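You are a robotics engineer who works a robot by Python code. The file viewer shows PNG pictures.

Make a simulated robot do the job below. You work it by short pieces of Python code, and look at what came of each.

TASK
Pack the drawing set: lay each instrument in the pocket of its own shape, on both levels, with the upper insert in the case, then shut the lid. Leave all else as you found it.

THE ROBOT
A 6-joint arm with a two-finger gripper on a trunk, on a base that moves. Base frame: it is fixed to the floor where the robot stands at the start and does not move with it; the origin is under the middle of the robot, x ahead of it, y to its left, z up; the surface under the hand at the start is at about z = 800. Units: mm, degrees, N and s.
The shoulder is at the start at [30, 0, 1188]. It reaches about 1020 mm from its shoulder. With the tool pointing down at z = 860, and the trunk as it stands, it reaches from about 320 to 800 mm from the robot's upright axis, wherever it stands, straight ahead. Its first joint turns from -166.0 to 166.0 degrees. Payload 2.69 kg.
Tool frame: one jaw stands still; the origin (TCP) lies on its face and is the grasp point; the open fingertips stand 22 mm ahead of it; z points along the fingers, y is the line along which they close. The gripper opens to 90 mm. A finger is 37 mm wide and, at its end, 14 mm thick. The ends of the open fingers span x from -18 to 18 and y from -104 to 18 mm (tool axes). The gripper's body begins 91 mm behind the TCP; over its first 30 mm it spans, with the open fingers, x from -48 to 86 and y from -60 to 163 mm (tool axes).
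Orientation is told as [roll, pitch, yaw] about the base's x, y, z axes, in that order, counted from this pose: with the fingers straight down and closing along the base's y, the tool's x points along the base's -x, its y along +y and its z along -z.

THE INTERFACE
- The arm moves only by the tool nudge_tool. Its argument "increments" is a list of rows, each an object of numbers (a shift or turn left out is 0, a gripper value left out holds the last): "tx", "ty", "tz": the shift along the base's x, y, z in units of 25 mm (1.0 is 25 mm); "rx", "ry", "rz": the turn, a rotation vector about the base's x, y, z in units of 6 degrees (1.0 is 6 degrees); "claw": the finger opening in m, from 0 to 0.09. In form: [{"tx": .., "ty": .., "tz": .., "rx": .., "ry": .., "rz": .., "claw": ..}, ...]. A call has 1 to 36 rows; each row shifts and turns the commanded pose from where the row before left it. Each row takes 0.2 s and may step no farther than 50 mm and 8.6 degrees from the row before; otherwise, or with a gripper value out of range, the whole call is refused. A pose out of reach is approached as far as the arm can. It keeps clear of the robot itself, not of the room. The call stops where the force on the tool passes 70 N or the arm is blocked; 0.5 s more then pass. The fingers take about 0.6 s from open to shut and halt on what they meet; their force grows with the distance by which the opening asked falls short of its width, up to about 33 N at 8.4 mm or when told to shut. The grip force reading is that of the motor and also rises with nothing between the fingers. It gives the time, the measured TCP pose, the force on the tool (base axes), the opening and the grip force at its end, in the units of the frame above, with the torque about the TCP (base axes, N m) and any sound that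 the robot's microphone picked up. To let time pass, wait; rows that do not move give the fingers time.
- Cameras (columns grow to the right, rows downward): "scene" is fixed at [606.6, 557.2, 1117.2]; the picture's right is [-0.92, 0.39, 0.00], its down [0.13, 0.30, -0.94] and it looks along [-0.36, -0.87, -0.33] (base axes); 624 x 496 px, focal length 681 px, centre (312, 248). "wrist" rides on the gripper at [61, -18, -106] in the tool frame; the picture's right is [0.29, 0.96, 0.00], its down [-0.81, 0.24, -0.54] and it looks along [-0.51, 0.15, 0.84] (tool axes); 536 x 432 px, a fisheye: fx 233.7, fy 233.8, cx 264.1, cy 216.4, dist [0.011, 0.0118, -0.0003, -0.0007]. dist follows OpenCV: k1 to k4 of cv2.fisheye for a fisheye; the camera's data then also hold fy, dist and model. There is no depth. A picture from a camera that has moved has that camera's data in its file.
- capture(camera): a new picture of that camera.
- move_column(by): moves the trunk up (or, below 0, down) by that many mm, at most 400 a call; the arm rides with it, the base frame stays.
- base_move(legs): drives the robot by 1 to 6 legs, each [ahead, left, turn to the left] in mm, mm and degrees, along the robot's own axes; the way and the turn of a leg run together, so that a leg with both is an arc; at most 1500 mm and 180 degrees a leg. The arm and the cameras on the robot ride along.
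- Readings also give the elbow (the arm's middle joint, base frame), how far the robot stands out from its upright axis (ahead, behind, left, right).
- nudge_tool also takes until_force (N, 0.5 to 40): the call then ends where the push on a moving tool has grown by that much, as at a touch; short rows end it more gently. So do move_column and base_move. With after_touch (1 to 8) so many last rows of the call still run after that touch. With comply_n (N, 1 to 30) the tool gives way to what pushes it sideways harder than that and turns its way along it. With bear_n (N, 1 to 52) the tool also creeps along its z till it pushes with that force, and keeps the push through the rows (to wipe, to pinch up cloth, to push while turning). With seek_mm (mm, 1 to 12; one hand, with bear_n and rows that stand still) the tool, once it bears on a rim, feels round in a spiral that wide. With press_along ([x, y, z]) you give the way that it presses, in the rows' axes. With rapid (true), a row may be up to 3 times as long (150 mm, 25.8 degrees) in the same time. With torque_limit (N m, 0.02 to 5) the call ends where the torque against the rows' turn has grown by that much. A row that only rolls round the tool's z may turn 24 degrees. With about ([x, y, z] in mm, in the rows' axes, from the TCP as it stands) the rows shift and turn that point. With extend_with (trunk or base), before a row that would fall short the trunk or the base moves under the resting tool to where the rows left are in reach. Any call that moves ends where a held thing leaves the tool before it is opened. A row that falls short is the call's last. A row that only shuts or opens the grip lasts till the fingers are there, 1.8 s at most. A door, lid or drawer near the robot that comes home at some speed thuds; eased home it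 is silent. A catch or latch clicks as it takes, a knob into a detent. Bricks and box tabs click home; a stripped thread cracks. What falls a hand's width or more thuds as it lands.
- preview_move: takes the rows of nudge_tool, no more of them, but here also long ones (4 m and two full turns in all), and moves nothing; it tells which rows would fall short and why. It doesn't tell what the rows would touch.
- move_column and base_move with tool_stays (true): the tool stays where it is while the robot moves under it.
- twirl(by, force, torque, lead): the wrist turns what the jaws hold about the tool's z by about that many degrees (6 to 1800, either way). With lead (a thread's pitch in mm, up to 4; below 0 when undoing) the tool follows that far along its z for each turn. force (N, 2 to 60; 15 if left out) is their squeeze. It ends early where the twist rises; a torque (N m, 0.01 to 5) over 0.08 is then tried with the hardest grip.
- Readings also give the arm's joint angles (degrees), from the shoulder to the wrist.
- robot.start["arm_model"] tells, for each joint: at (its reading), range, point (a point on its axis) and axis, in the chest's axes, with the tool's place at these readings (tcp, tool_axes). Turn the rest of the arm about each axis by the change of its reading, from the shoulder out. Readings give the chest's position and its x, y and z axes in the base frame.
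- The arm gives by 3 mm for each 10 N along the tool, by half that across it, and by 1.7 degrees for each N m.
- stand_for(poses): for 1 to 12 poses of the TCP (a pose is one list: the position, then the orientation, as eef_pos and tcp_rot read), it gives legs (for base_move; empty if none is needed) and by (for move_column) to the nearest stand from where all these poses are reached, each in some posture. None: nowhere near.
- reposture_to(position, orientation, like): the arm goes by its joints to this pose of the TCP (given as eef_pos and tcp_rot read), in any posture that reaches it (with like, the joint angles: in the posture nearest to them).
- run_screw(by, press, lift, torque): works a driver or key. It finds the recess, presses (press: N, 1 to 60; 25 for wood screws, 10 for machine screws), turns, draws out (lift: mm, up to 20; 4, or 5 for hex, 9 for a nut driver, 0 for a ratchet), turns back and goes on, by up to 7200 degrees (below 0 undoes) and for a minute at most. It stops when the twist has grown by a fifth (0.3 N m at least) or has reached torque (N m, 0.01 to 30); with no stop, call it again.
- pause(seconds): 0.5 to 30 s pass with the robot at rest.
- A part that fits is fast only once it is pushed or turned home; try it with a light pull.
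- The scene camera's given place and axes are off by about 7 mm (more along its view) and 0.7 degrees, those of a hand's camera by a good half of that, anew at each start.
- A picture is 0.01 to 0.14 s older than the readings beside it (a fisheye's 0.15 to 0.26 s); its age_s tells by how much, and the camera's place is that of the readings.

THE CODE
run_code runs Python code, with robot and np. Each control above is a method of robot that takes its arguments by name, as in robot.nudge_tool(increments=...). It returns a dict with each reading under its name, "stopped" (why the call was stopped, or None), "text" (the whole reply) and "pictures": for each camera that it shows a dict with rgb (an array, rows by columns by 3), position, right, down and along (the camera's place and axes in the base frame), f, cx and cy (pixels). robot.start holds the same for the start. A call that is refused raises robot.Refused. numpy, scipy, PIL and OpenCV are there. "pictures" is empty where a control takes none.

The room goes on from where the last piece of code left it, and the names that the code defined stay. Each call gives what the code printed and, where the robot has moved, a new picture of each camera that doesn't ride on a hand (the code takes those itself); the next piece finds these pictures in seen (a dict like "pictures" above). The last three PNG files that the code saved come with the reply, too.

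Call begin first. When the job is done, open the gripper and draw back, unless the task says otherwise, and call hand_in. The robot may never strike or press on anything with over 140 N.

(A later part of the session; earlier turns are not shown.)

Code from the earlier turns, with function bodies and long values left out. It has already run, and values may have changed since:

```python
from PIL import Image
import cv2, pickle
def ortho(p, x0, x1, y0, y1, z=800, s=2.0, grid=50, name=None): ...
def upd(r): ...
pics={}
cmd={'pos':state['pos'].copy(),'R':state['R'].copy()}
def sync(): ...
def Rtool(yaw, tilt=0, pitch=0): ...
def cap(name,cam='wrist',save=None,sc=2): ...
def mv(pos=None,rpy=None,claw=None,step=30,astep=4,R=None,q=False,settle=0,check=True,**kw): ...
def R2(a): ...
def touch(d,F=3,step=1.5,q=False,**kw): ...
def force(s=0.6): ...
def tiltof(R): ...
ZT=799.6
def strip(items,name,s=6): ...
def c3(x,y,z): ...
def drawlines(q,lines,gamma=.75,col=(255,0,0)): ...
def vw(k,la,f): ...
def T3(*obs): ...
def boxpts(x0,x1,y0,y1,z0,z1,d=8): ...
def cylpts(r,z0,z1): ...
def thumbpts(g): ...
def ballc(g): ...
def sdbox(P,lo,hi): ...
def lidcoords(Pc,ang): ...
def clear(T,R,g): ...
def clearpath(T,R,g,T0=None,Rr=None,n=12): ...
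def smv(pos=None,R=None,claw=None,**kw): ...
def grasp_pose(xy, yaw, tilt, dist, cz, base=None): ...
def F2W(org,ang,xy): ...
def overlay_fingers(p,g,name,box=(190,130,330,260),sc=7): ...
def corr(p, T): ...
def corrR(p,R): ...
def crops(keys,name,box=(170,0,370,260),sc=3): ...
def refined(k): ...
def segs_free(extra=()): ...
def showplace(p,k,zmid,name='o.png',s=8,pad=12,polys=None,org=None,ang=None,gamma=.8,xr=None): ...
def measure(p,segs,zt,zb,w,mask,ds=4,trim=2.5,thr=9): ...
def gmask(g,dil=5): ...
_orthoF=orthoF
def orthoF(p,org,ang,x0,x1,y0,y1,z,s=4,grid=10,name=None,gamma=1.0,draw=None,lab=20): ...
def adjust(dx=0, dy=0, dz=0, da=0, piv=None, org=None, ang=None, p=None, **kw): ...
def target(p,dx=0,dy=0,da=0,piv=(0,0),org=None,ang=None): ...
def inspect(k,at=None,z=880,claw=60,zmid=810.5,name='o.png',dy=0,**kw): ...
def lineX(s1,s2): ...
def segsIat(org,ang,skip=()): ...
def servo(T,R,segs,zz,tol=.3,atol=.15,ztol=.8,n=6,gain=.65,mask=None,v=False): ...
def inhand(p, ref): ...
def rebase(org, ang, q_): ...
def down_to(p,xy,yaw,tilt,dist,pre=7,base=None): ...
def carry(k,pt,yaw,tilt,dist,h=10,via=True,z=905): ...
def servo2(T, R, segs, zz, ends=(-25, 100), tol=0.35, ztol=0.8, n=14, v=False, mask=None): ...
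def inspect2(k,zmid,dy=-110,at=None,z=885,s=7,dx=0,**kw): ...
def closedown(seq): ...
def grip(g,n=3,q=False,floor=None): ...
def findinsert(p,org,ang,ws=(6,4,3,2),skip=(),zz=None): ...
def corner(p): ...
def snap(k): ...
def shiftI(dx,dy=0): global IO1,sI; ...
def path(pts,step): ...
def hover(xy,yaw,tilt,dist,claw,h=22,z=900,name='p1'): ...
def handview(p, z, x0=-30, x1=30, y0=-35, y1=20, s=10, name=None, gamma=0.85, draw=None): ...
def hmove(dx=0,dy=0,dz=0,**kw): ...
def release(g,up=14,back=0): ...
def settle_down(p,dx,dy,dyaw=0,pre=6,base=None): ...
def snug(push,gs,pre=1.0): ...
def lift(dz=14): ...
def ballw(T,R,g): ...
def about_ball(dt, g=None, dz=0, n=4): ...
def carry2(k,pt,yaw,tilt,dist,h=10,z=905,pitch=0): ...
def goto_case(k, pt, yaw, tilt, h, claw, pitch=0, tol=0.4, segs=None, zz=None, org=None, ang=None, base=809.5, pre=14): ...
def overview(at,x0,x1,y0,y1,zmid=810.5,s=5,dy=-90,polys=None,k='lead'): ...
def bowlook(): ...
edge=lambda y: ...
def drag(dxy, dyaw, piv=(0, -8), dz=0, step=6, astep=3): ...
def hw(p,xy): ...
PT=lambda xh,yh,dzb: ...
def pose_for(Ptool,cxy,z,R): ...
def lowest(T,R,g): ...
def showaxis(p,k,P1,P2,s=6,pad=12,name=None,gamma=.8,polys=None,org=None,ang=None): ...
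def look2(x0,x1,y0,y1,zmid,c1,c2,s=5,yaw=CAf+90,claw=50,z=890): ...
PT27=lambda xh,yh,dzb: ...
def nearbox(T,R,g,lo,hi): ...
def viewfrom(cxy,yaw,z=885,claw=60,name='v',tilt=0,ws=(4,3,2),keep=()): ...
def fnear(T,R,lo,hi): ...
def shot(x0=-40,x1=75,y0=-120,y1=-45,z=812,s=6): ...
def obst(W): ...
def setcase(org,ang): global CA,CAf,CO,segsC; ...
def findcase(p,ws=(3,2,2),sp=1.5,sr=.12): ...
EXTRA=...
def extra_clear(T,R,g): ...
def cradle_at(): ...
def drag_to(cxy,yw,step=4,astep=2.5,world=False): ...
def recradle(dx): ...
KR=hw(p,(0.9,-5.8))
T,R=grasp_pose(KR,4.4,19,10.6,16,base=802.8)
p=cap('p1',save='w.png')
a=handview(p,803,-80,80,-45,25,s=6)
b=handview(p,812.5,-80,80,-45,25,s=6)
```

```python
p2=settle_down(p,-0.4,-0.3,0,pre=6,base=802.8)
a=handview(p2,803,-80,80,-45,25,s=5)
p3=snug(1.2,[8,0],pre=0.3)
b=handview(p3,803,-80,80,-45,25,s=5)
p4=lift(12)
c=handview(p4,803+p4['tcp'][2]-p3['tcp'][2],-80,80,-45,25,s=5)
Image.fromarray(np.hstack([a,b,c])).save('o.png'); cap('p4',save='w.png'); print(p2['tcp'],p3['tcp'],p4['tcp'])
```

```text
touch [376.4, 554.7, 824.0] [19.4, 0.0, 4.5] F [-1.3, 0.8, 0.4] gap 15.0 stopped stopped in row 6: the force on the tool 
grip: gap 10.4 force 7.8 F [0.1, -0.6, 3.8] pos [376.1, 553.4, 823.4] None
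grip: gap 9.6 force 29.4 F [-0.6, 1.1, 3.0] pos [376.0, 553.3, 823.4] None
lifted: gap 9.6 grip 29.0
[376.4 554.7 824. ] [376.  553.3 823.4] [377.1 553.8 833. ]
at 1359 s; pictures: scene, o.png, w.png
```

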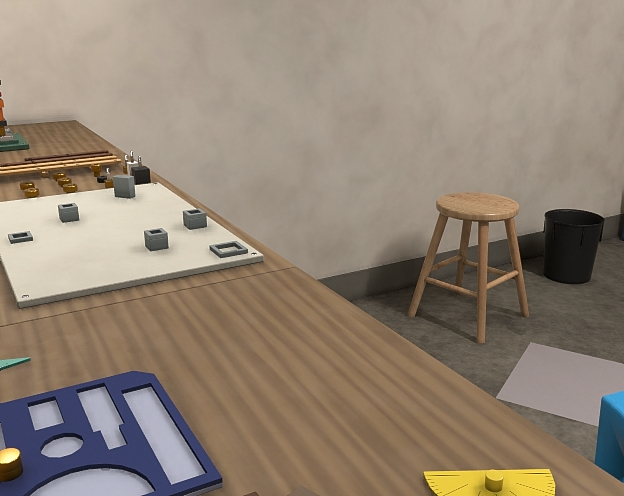

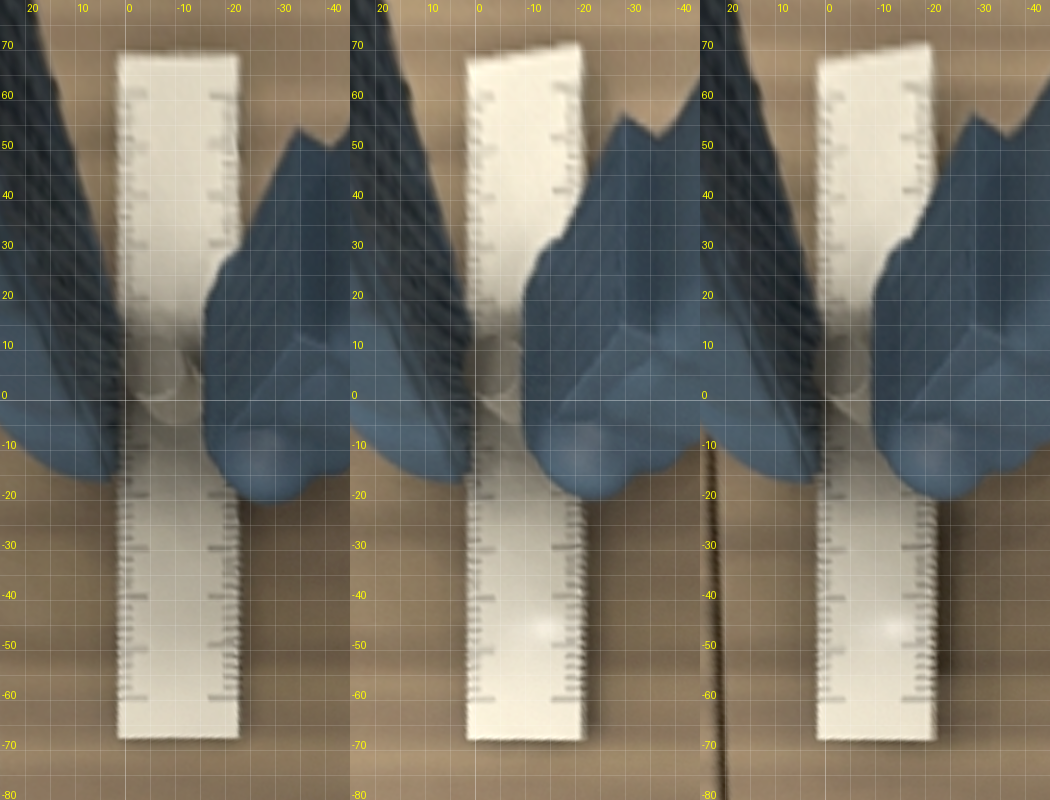

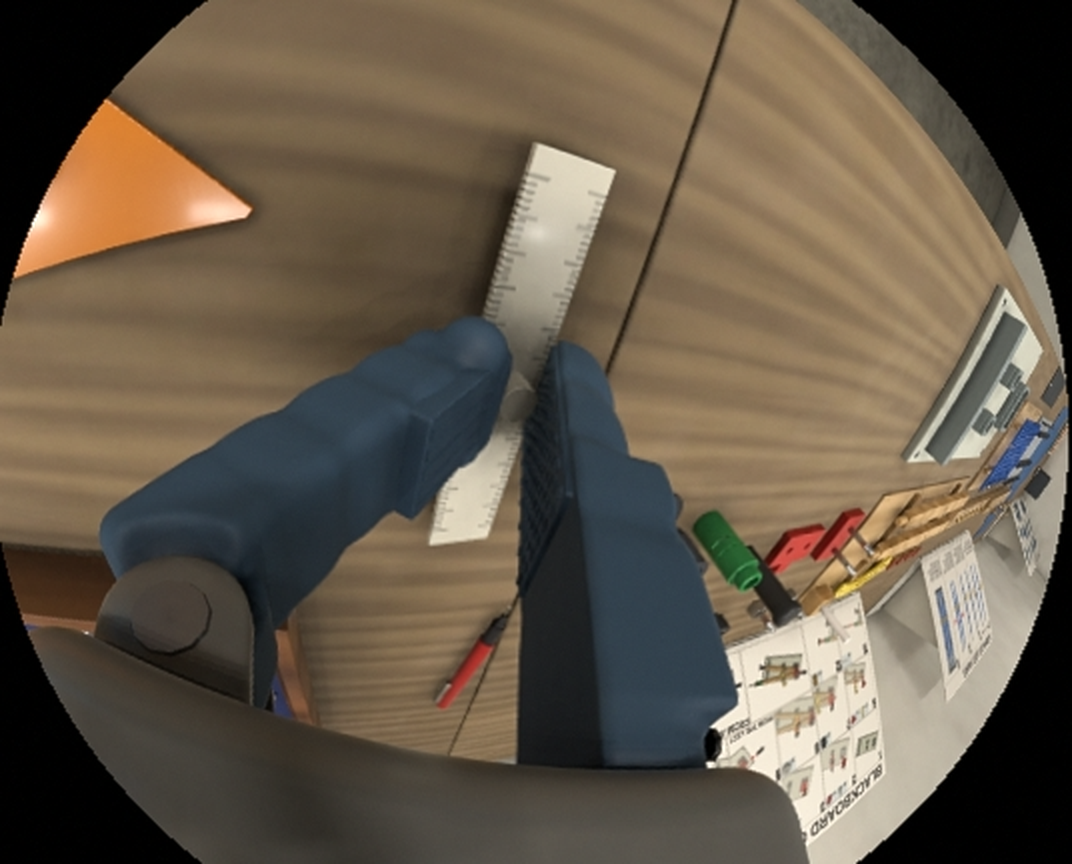

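```python
mv(np.r_[cmd['pos'][:2],885],q=True,step=12)
smv([405,105,885],step=20,settle=1)
mv([405,105,845],step=10,settle=2)
p=cap('p5',save='w.png'); ortho(p,280,560,-20,300,z=801,s=2.5,grid=25,name='o.png');
```

```text
t 1366.1 pos [406.2, 101.3, 883.7] rot [19.6, 0.1, 4.5] err [ 1.2 -3.7 -1.3] [ 0.5  0.4 -0.3] F [0.1, -0.6, 0.1] gap 9.6 grip 29.2 J [13.6, 74.7, -52.4] stopped None 
t 1367.4 pos [406.1, 103.3, 841.9] rot [19.6, 0.1, 4.5] err [ 1.1 -1.7 -3.1] [ 0.5  0.4 -0.3] F [0.4, 0.8, -0.3] gap 9.6 grip 28.8 J [14.1, 69.7, -53.5] stopped None
at 1367 s; pictures: scene, w.png, o.png
```

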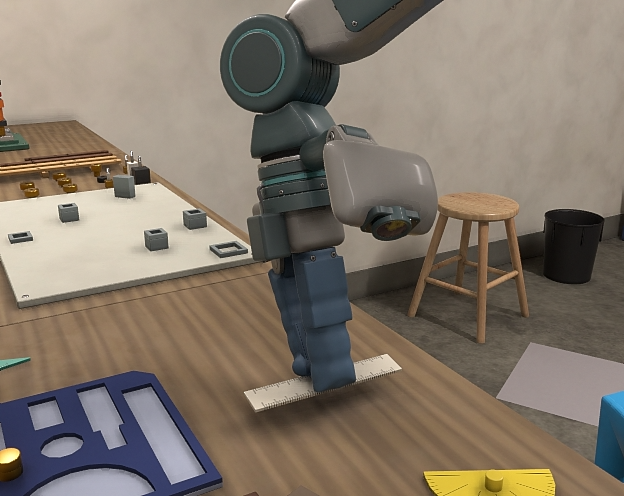

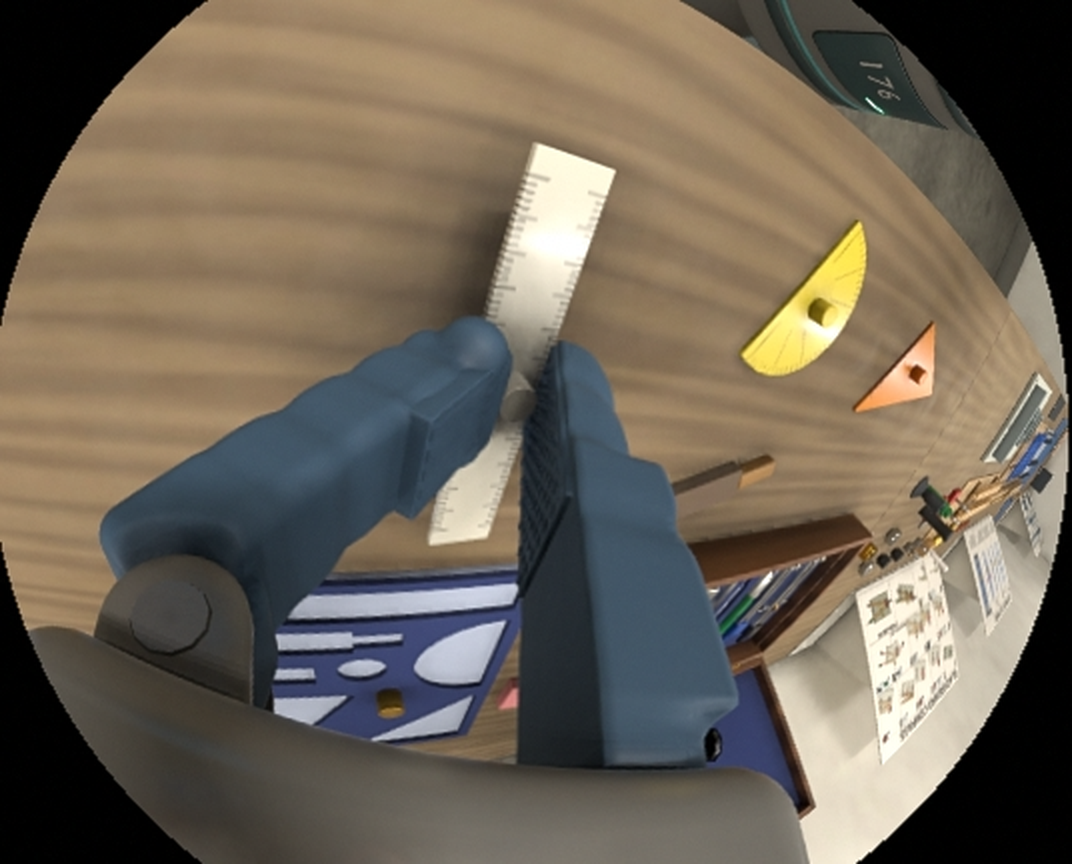

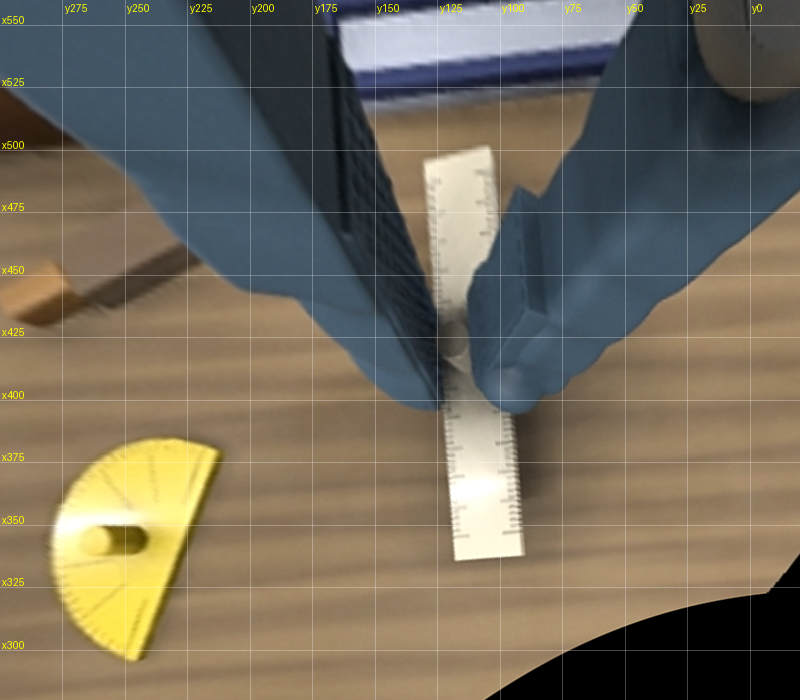

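```python
mv(cmd['pos']+[0,0,-12],q=True,step=5,settle=1)
touch([0,0,-10],2.5,1.5)
hmove(dz=.8)
grip(14,2,floor=790)
hmove(dz=16,step=4)
p=cap('p6',save='w.png'); handview(p,803,-80,80,-45,25,s=5,name='o.png')
mv(np.r_[cmd['pos'][:2],905],q=True,step=15)
```

```text
touch [405.3, 103.3, 823.8] [19.6, 0.0, 4.5] F [-0.7, 0.1, 1.5] gap 9.6 stopped stopped in row 7: the force on the tool 
grip: gap 13.7 force 0.0 F [-0.2, 0.2, 0.3] pos [404.9, 104.9, 825.3] None
at 1375 s; pictures: scene, w.png, o.png
```

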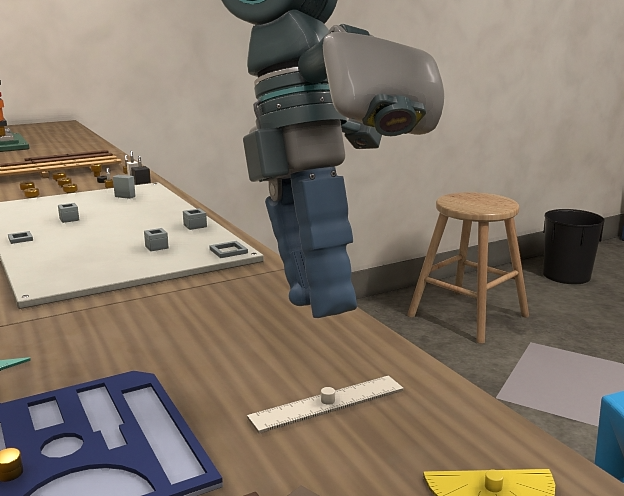

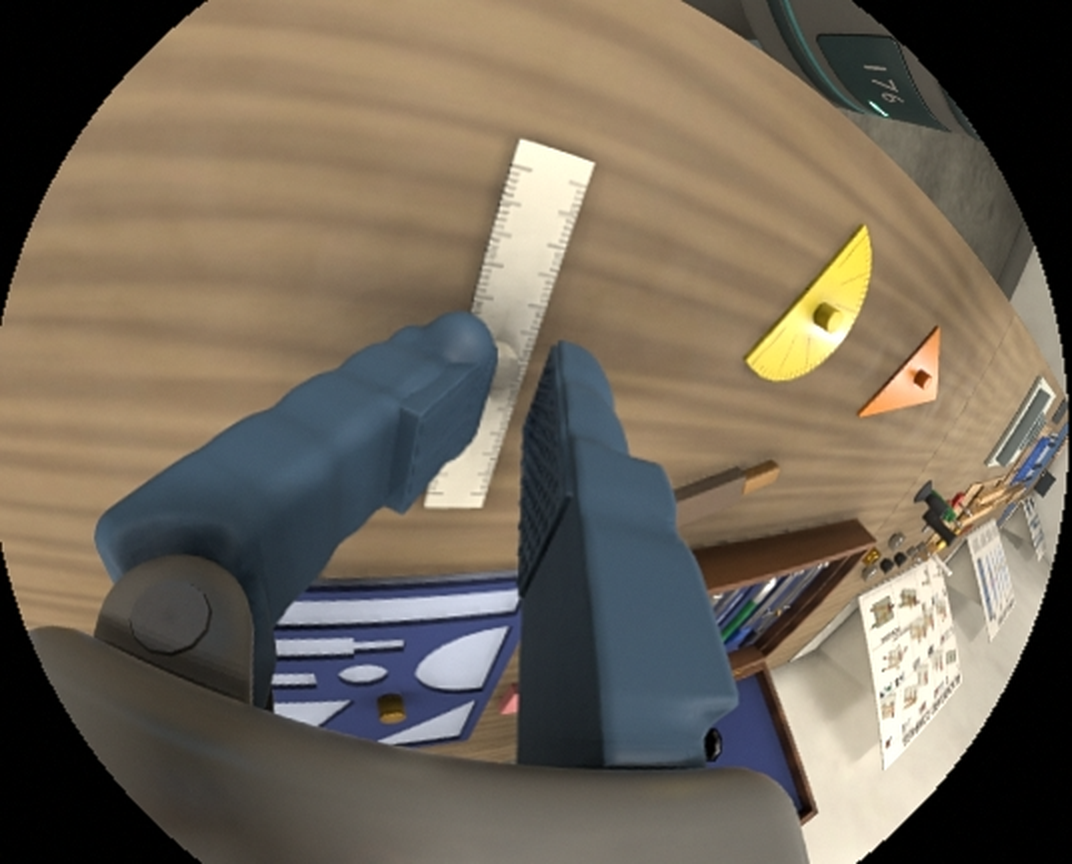

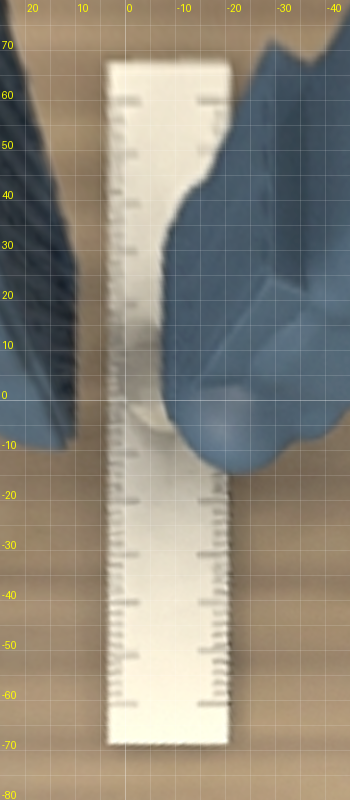

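```python
pp=pics['w1']
ortho(pp,490,660,570,640,z=804.7,s=6,grid=10,name='o.png')
print(EXTRA)
for yw in (-3,0,3,6):
    T,R=grasp_pose((570,601),yw,37,9.5,4)
    b,f=clear(T,R,0); print(yw,{k:round(v,1) for k,v in b.items() if v<25},{k:round(v,1) for k,v in f.items() if v<25},extra_clear(T,R,0))
T,R=grasp_pose((570,601),-2,37,9.5,24)
smv([570,560,915],R=Rtool(2,20),claw=0,q=True)
smv(np.r_[T[:2],900],R,q=True)
smv(T,settle=2,step=12)
p=cap('p1',save='w.png'); handview(p,804.7,-80,80,-45,25,s=5,name='o2.png');
```

```text
{'ring': (array([555., 660.]), 16, 812), 'stand': (array([440., 662.]), 19, 850), 'rknob': (array([373., 556.]), 7, 817), 'wdisc': (array([570., 702.]), 16, 815), 'gdisc': (array([520., 700.]), 15, 820), 'greenp': (array([441., 705.]), 12, 850)}
-3 {'left': np.float64(23.1)} {'left': np.float64(10.5), 'table': np.float64(3.0)} {}
0 {'left': np.float64(23.1)} {'left': np.float64(10.6), 'table': np.float64(3.0)} {}
3 {'left': np.float64(23.1)} {'left': np.float64(10.9), 'table': np.float64(3.0)} {}
6 {'left': np.float64(23.2)} {'left': np.float64(11.3), 'table': np.float64(3.0)} {}
t 1381.9 pos [572.9, 594.2, 844.5] rot [37.3, 0.4, -2.0] err [ 3.  -3.1  3.3] [ 0.3  0.4 -0. ] F [-1.1, 0.2, 0.1] gap 0.0 grip 25.7 J [45.7, 57.7, -23.5] stopped None
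at 1382 s; pictures: scene, o.png, w.png, o2.png
```

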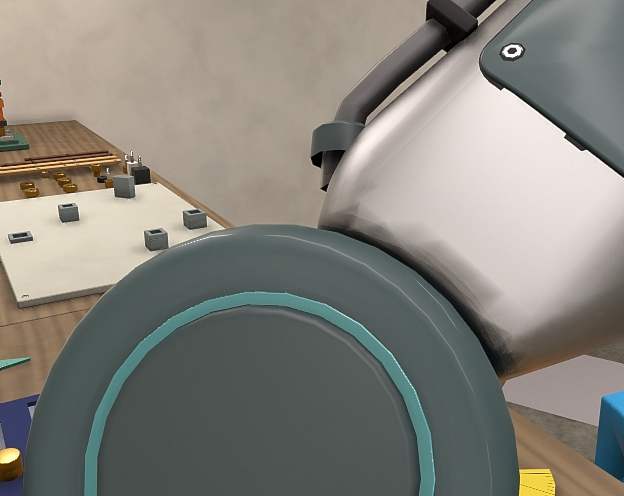

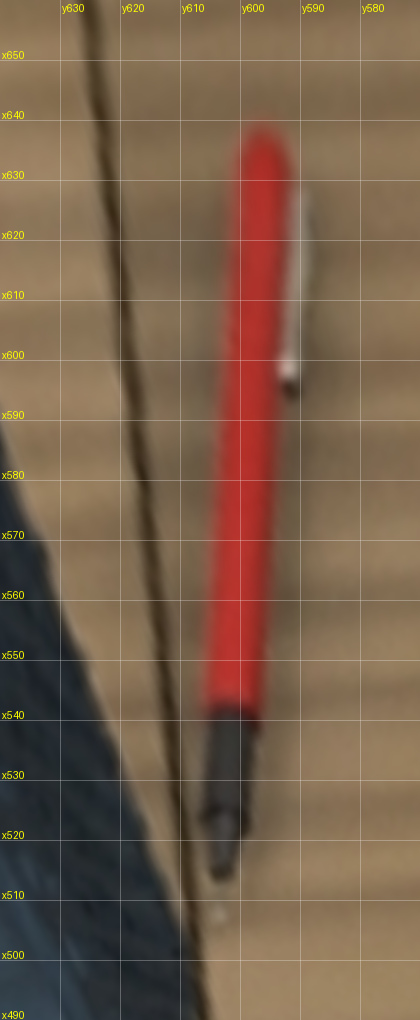

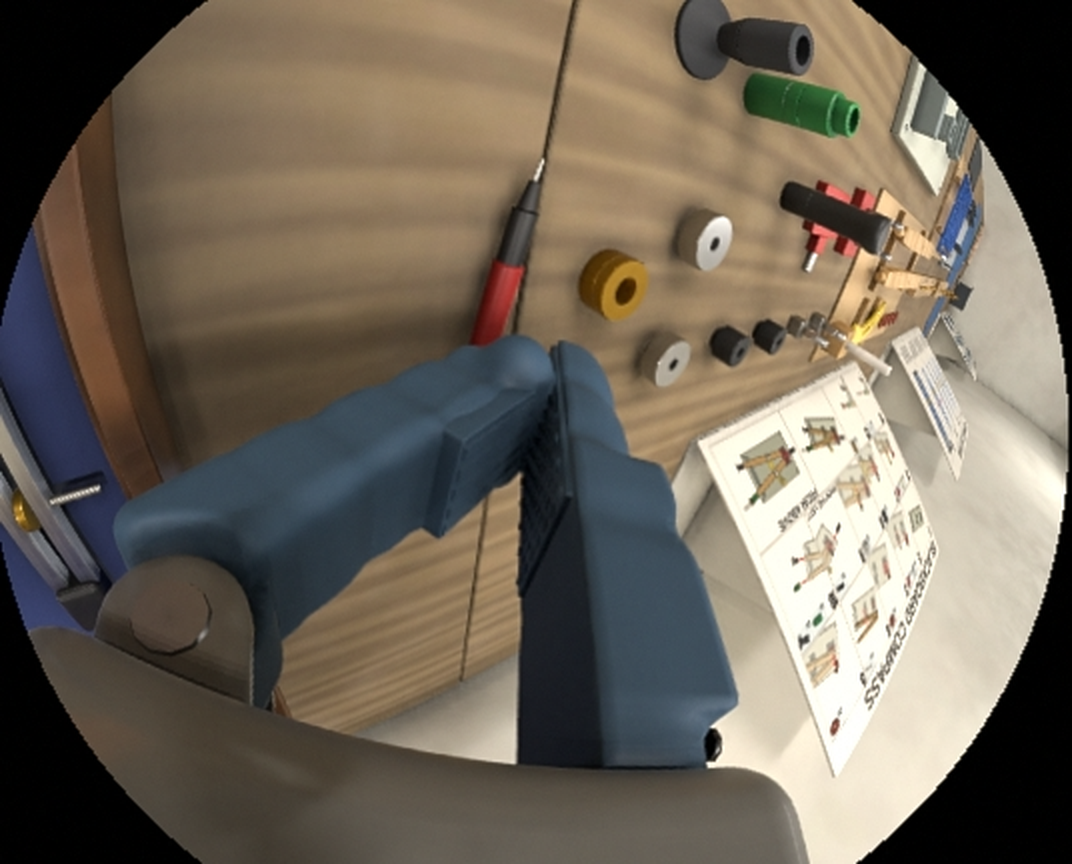

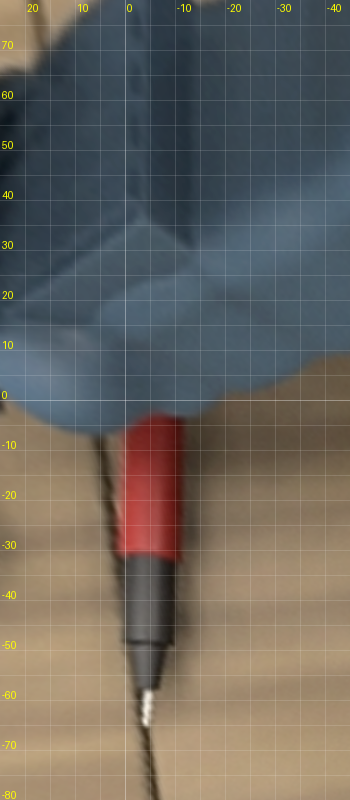

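```python
del EXTRA['rknob']
p2=settle_down(p,-3.5,3.3,-0.8,pre=11)
hmove(dz=-.8); print(force())
a=handview(cap('p2'),804.7,-80,80,-45,25,s=5)
c_,y_=cradle_at(); print(c_,y_)
drag([-50,-3],3,piv=(0,-9),step=4)
p=cap('p3',save='w.png'); b=handview(p,804.7,-80,80,-45,25,s=5)
Image.fromarray(np.hstack([a,b])).save('o.png')
```

```text
touch [568.4, 601.2, 819.3] [37.3, 0.6, -2.9] F [-0.3, 0.6, 1.8] gap 0.0 stopped stopped in row 7: the force on the tool 
(array([-0.9, -1. ,  3.4]), array([ 0.  , -0.02, -0.02]))
[566.69389838 604.91735434] -2.800000000000001
drag [517.9, 598.4, 818.3] [37.3, 0.2, 0.0] F [-0.4, -1.1, 1.1] J [49.2, 53.1, -31.5]
at 1390 s; pictures: scene, w.png, o.png
```

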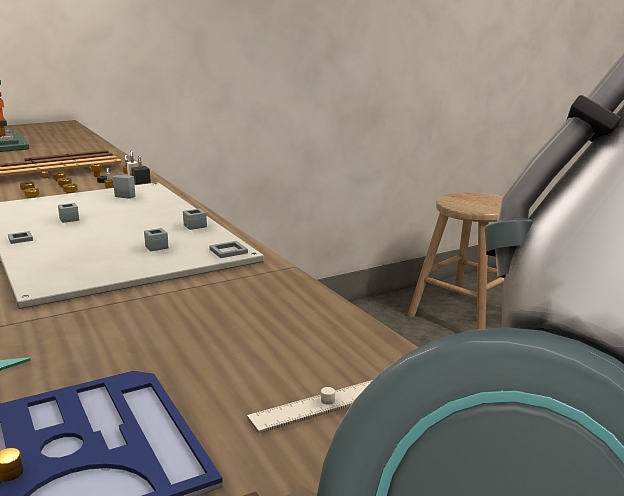

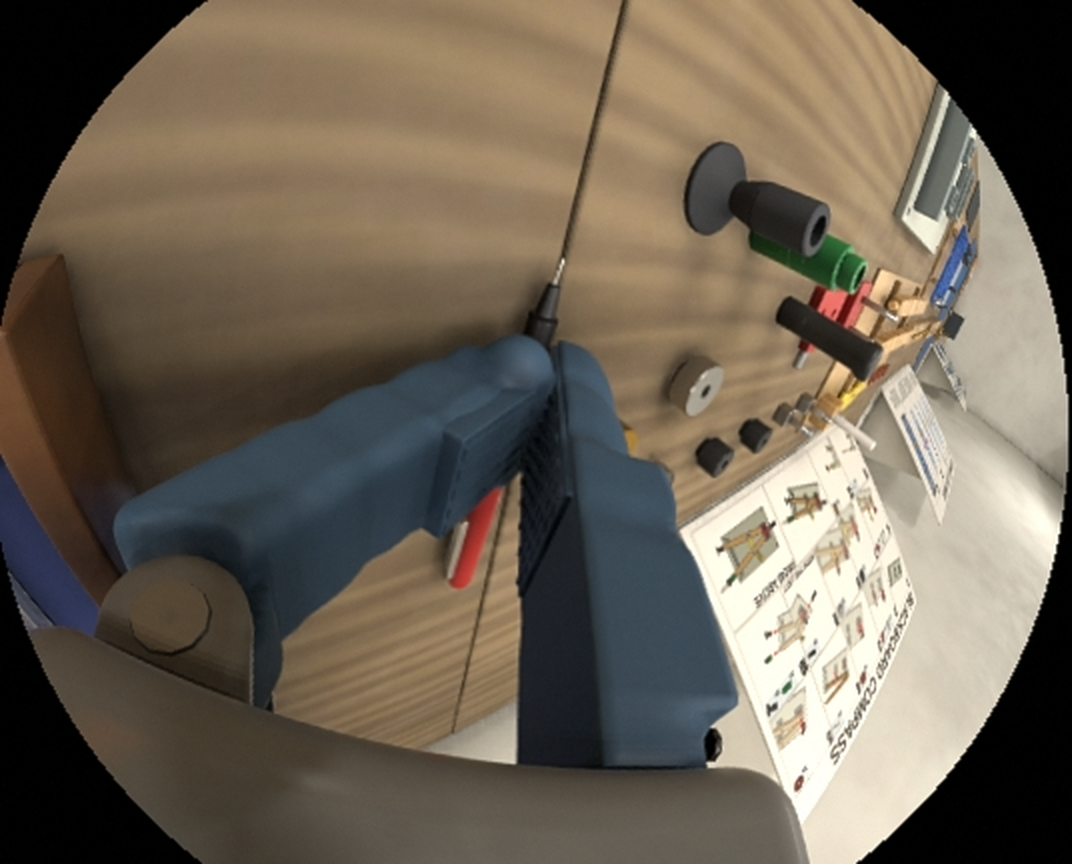

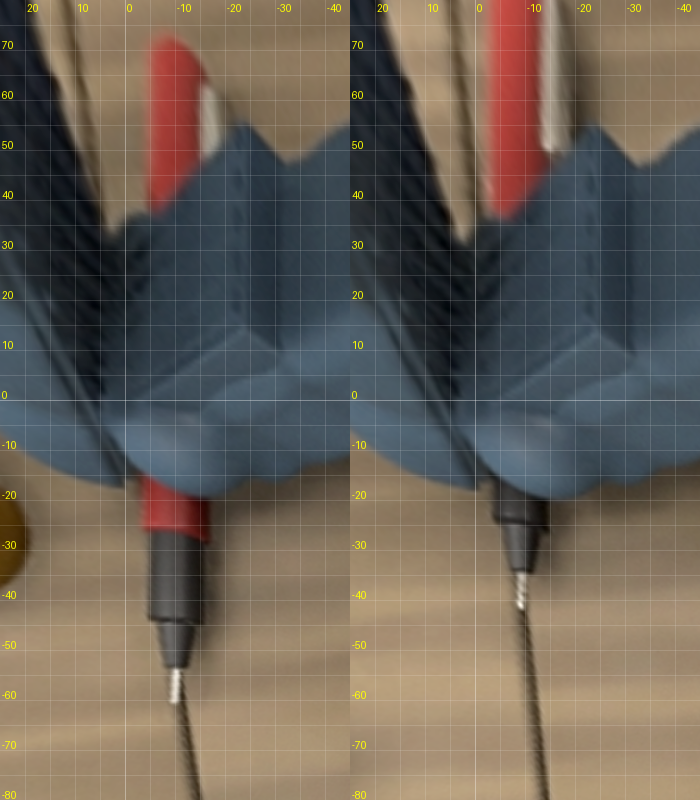

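```python
def redpos(p,name=None):
    s=4; x0,x1,y0,y1=-110,125,-45,25
    c=p['tcp']+22*p['R'][:,2]; yaw=np.degrees(np.arctan2(-p['R'][1,0],-p['R'][0,0]))
    im=_orthoF(p,c[:2],yaw,x0,x1,y0,y1,804.7,s,0,None,1.0,None,10).astype(float)
    m=(im[...,0]>1.9*im[...,1])&(im[...,0]>90)
    n,lab,st,_=cv2.connectedComponentsWithStats(m.astype(np.uint8)); m=np.isin(lab,[i for i in range(1,n) if st[i,4]>60])
    ii,jj=np.nonzero(m); X=x1-(ii+.5)/s; Y=y1-(jj+.5)/s
    out=dict(xmax=X.max().round(1),xmin=X.min().round(1),yrear=Y[X>X.max()-8].mean().round(1),yfront=Y[X<X.min()+8].mean().round(1))
    return out
print(redpos(pics['p2']),redpos(pics['p3']))
recradle(22); print(force()[0])
p=cap('p2'); print(redpos(p)); a=handview(p,804.7,-80,100,-45,25,s=5)
drag([-55,-6],4,piv=(0,-9),step=4)
p=cap('p3',save='w.png'); print(redpos(p)); b=handview(p,804.7,-80,100,-45,25,s=5)
Image.fromarray(np.hstack([a,b])).save('o.png'); print(cradle_at(),extra_clear(cmd['pos'],cmd['R'],0))
```

```text
{'xmax': np.float64(72.1), 'xmin': np.float64(-26.1), 'yrear': np.float64(-9.9), 'yfront': np.float64(-8.0)} {'xmax': np.float64(92.4), 'xmin': np.float64(37.1), 'yrear': np.float64(-7.8), 'yfront': np.float64(-7.1)}
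touch [540.0, 596.7, 817.6] [37.2, 0.3, 0.1] F [0.3, -0.7, 1.1] gap 0.0 stopped stopped in row 7: the force on the tool 
[0.  0.5 1.9]
{'xmax': np.float64(68.1), 'xmin': np.float64(-29.4), 'yrear': np.float64(-9.0), 'yfront': np.float64(-7.6)}
drag [486.1, 592.3, 817.2] [37.3, 0.6, 4.0] F [0.7, 0.9, 4.0] J [48.4, 54.1, -35.8]
{'xmax': np.float64(75.9), 'xmin': np.float64(-21.4), 'yrear': np.float64(-9.2), 'yfront': np.float64(-6.0)}
(array([483.69376435, 595.99414867]), np.float64(4.199999999999999)) {}
at 1398 s; pictures: scene, w.png, o.png
```

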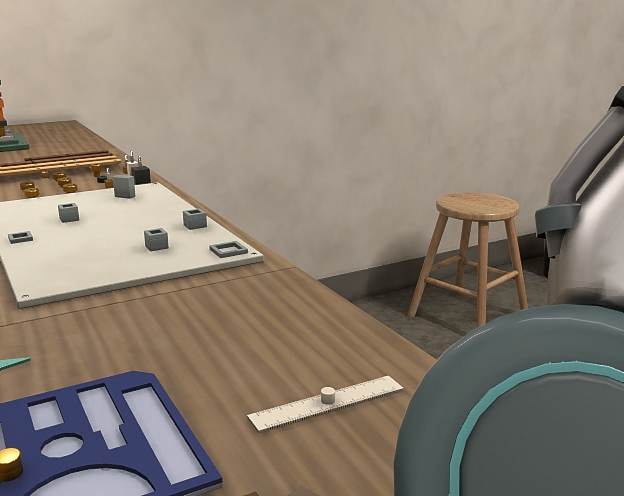

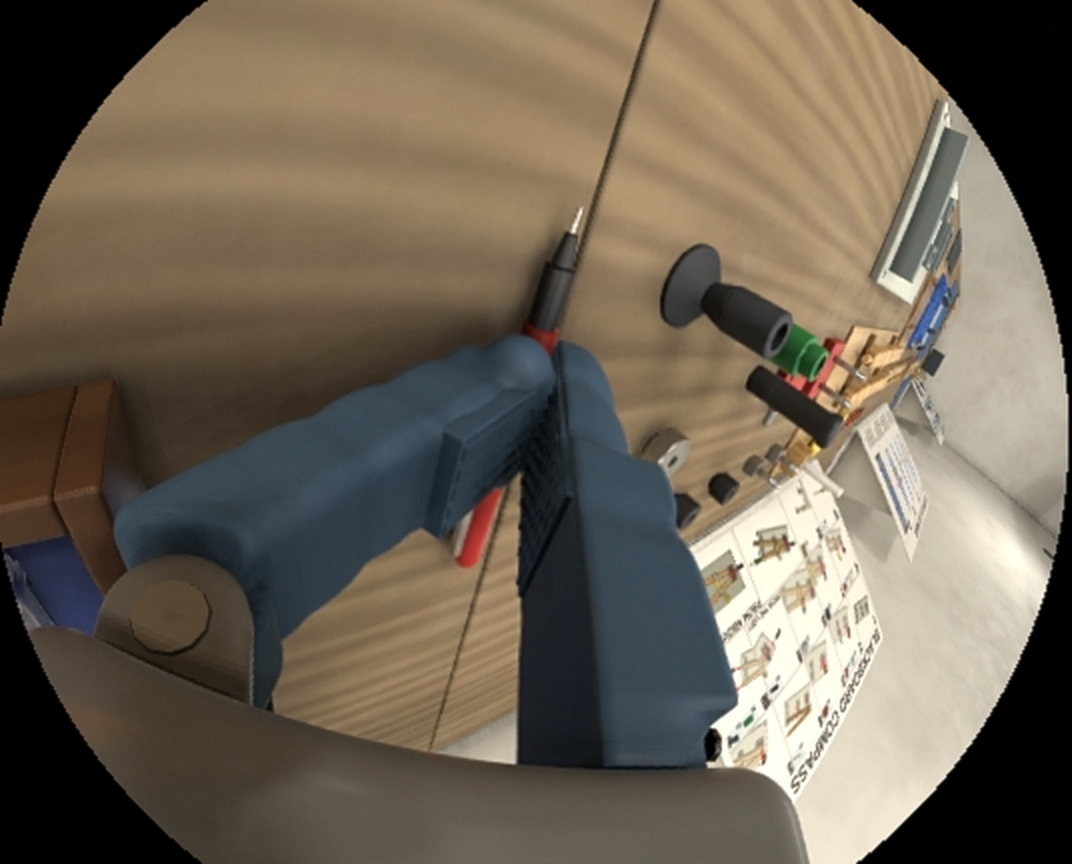

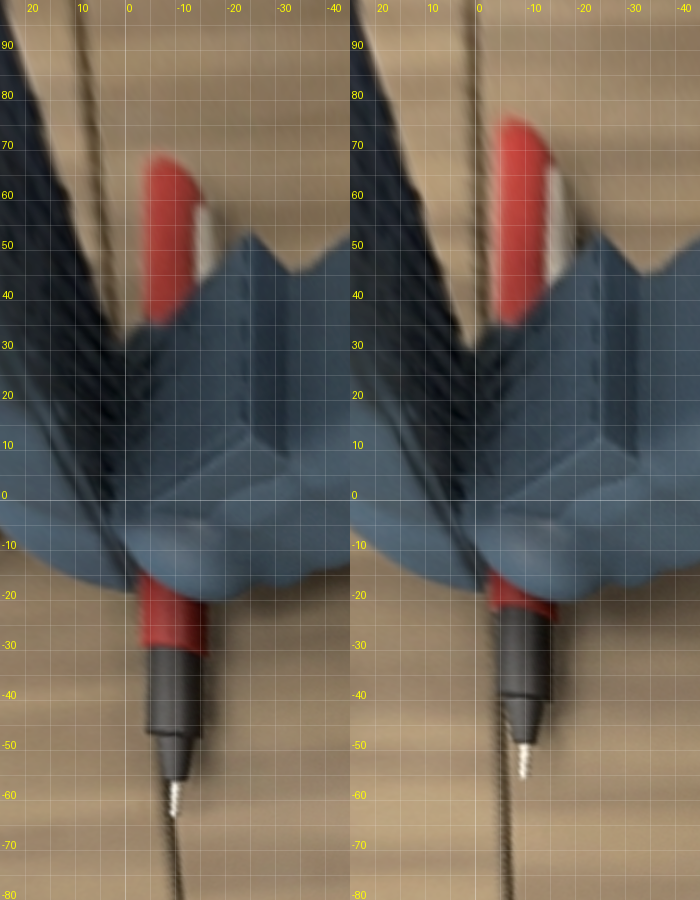

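```python
def dragstep(d,dyaw=0,want=69):
    r_=redpos(cap('p2'))
    if r_['xmax']-want>5: recradle(r_['xmax']-want); r_=redpos(cap('p2'))
    F=force(.5)[0]
    if F[2]<2.0: hmove(dz=-.8)
    elif F[2]>5: hmove(dz=.6)
    drag(d,dyaw,piv=(0,-9),step=4)
    p=cap('p3'); r2=redpos(p); print('F',F,r_,r2); return p
p=dragstep([-60,-8],2); a=handview(p,804.7,-80,100,-45,25,s=5)
p=dragstep([-60,-8],0); b=handview(p,804.7,-80,100,-45,25,s=5)
Image.fromarray(np.hstack([a,b])).save('o.png'); cap('p3',save='w.png'); print(cradle_at(),extra_clear(cmd['pos'],cmd['R'],0))
```

```text
touch [493.8, 592.0, 818.7] [37.3, 0.7, 4.0] F [0.4, 0.2, 1.4] gap 0.0 stopped stopped in row 6: the force on the tool 
drag [433.1, 585.0, 818.2] [37.3, 0.4, 6.3] F [0.3, 0.9, 4.0] J [49.4, 52.4, -41.3]
F [ 0.2 -0.2  2. ] {'xmax': np.float64(71.4), 'xmin': np.float64(-27.4), 'yrear': np.float64(-8.1), 'yfront': np.float64(-6.2)} {'xmax': np.float64(76.1), 'xmin': np.float64(-22.9), 'yrear': np.float64(-8.2), 'yfront': np.float64(-4.9)}
touch [440.5, 585.0, 817.2] [37.2, 0.5, 6.3] F [0.1, -0.1, 0.8] gap 0.0 stopped stopped in row 6: the force on the tool 
drag [379.7, 577.5, 819.0] [37.2, 0.4, 6.3] F [0.9, -0.4, 3.4] J [51.6, 49.9, -45.9]
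F [ 0.6 -0.3  1. ] {'xmax': np.float64(65.9), 'xmin': np.float64(-31.9), 'yrear': np.float64(-9.4), 'yfront': np.float64(-7.5)} {'xmax': np.float64(72.9), 'xmin': np.float64(-26.9), 'yrear': np.float64(-7.3), 'yfront': np.float64(-5.1)}
(array([377.63370609, 581.26628765]), np.float64(6.2)) {}
at 1414 s; pictures: scene, o.png, w.png
```

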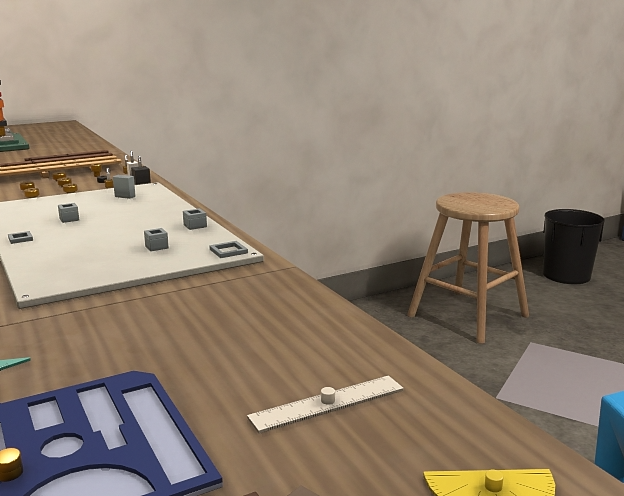

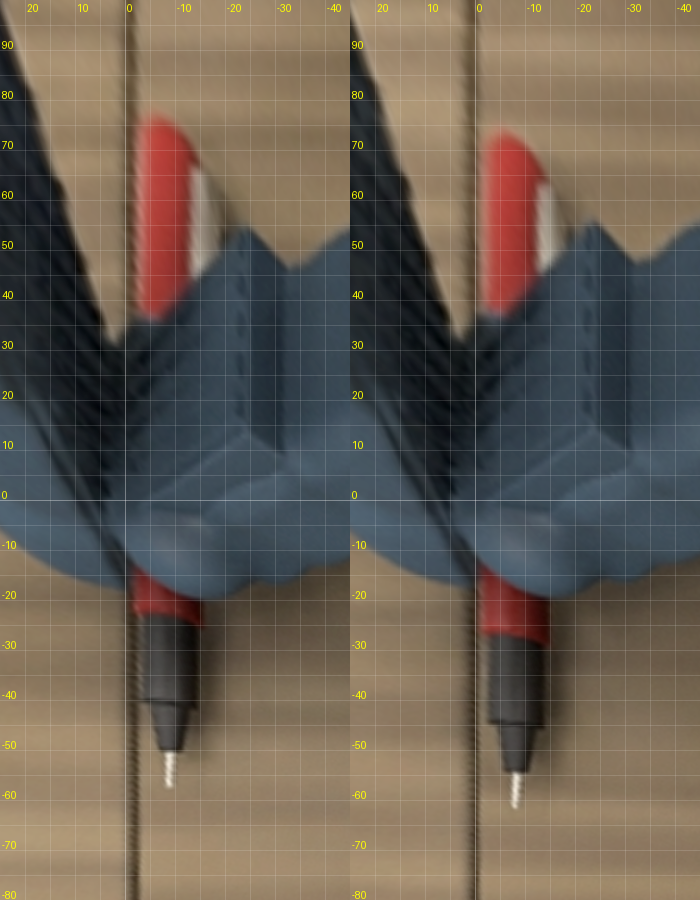

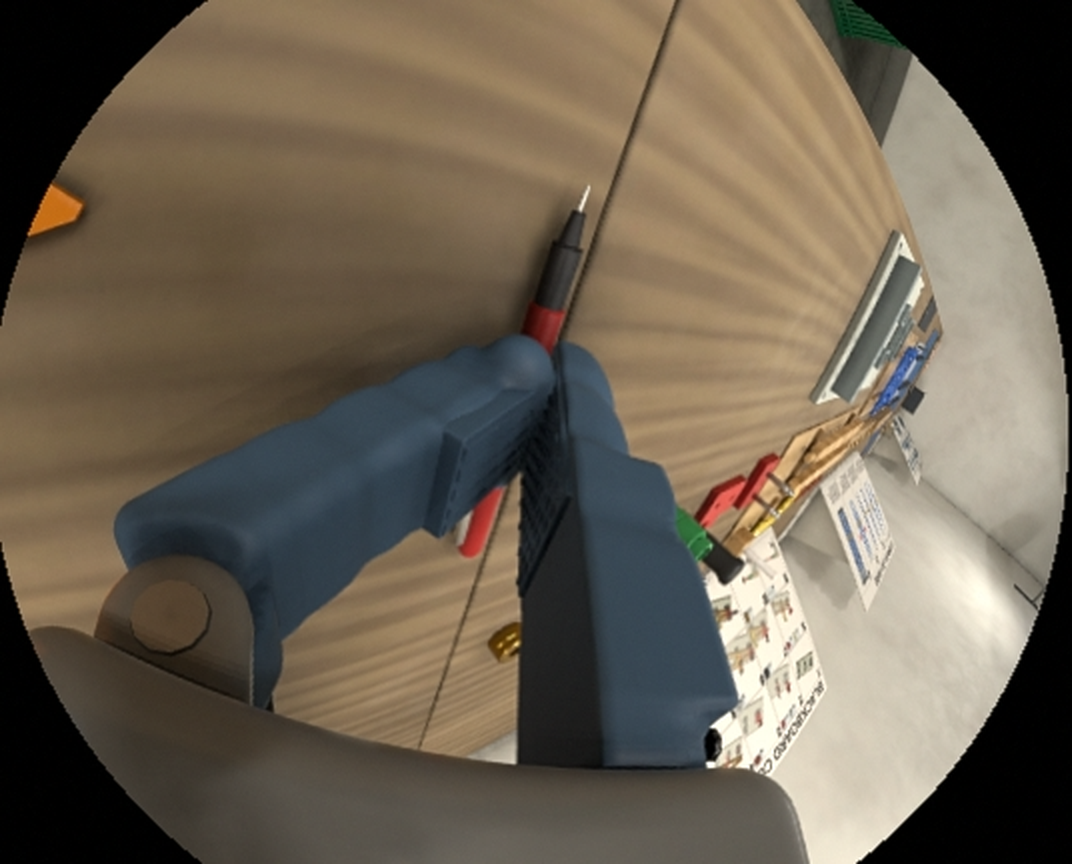

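```python
p=dragstep([-45,-15],0); a=handview(p,804.7,-80,100,-45,25,s=5)
PC=(p['cpos'].copy(),p['cR'].copy(),p['tcp'].copy())
hmove(dz=5,step=2); hmove(dz=35,step=6)
r=upd(robot.base_move(legs=[[-90,0,0]],tool_stays=True)); sync(); print(r['text'])
mv(PC[2]+[0,0,22],R=PC[1],settle=2,step=8)
p=cap('p1',save='w.png'); b=handview(p,804.7,-80,100,-45,25,s=5)
Image.fromarray(np.hstack([a,b])).save('o.png'); print(redpos(p))
```

```text
drag [334.6, 563.5, 818.1] [37.2, 0.5, 6.2] F [1.0, 0.4, 4.8] J [52.9, 48.6, -50.2]
F [0.6 0.6 4.3] {'xmax': np.float64(72.9), 'xmin': np.float64(-26.9), 'yrear': np.float64(-7.3), 'yfront': np.float64(-5.3)} {'xmax': np.float64(74.1), 'xmin': np.float64(-24.4), 'yrear': np.float64(-8.2), 'yfront': np.float64(-6.0)}
t: 1422.6
eef_pos: [332.4, 562.3, 855.4]
tcp_rot: [37.2, 0.5, 6.2]
ft_force: [-0.3, -0.6, 1.2]
torque: [0.0, 0.01, -0.02]
finger_gap: 0.0
grasp_force: 25.3
joint angles: [1.1, 23.0, 0.0, 116.2, 45.7, 56.6, -38.5]
elbow: [71.2, 424.9, 1303.8]
trunk travel left (down, up): [-15.0, 525.0]
robot x, y, heading: [-151.9, 427.8, 0.0]
stands out: [564.0, 270.0, 270.0, 270.0]
chest position: [-151.2, 428.4, 945.8]
chest axes: [[1.0, 0.0011, -0.0024], [-0.0011, 1.0, -0.0001], [0.0024, 0.0001, 1.0]]
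t 1423.5 pos [333.0, 561.6, 840.6] rot [36.8, 0.0, 6.2] err [-1.6 -1.9  0.5] [-0.2 -0.  -0. ] F [0.6, -0.6, 0.0] gap 0.0 grip 25.5 J [46.8, 54.8, -40.5] stopped None 
{'xmax': np.float64(-8.6), 'xmin': np.float64(-25.1), 'yrear': np.float64(-4.9), 'yfront': np.float64(-5.5)}
at 1424 s; pictures: scene, w.png, o.png
```

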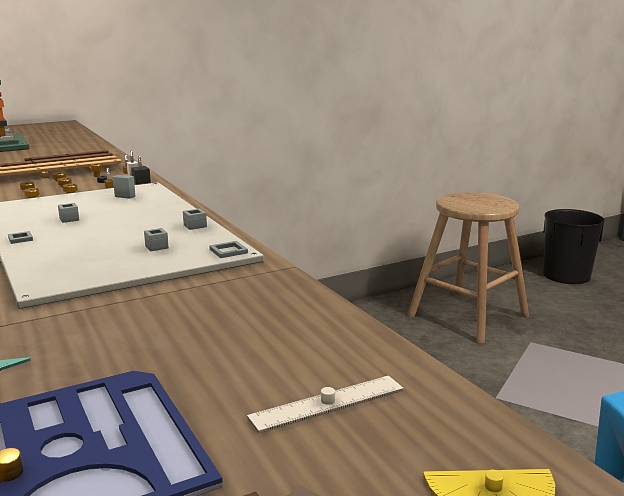

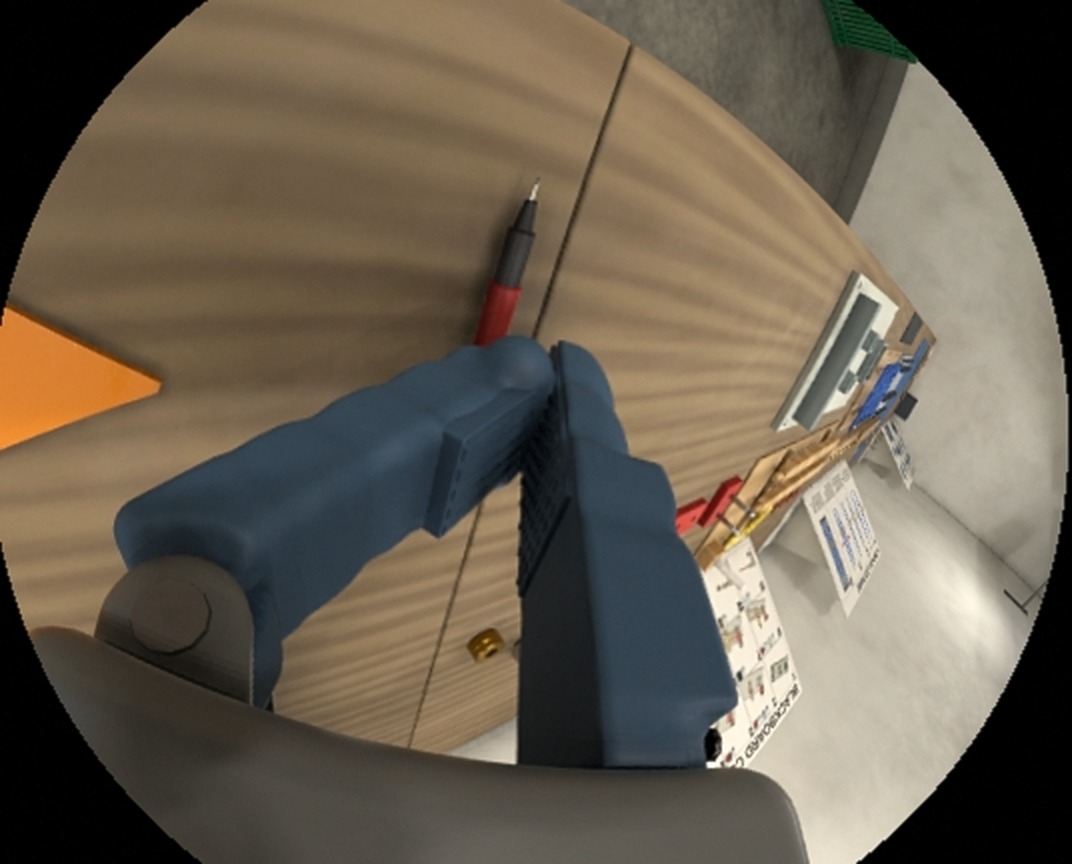

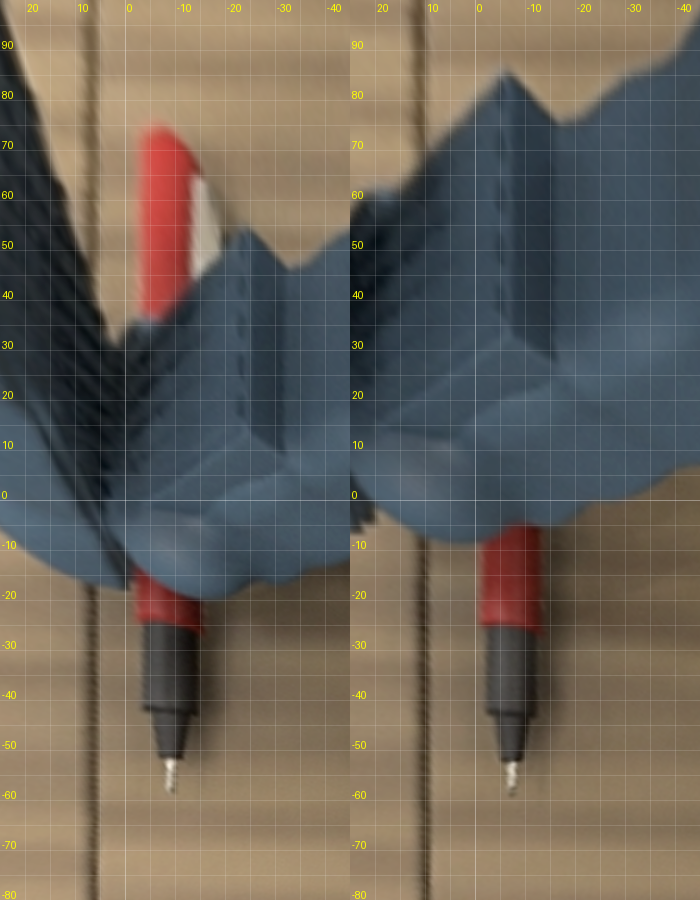

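```python
p2=settle_down(p,8,1.5,0,pre=10)
hmove(dz=-.8); print(force()[0]); print(redpos(cap('p2')))
drag(R2(6.2)@[-72,0],0,piv=(0,-9),step=4)
p=cap('p3',save='w.png'); print(redpos(p))
a=handview(p,804.7,-90,100,-45,25,s=5); b=handview(p,ZT,-90,100,-45,25,s=5)
Image.fromarray(np.hstack([a,b])).save('o.png'); print(cradle_at())
```

```text
touch [342.6, 566.5, 819.3] [36.8, 0.1, 6.2] F [1.1, 0.1, 0.9] gap 0.0 stopped stopped in row 8: the force on the tool 
[-0.6  0.8  2.5]
{'xmax': np.float64(65.1), 'xmin': np.float64(-33.6), 'yrear': np.float64(-9.0), 'yfront': np.float64(-7.7)}
drag [269.4, 558.3, 819.3] [36.9, 0.1, 6.3] F [-0.1, -0.5, -0.3] J [51.2, 49.7, -48.5]
{'xmax': np.float64(92.9), 'xmin': np.float64(38.4), 'yrear': np.float64(-7.2), 'yfront': np.float64(-6.4)}
(array([270.35442951, 562.29439868]), np.float64(6.2))
at 1433 s; pictures: scene, w.png, o.png
```

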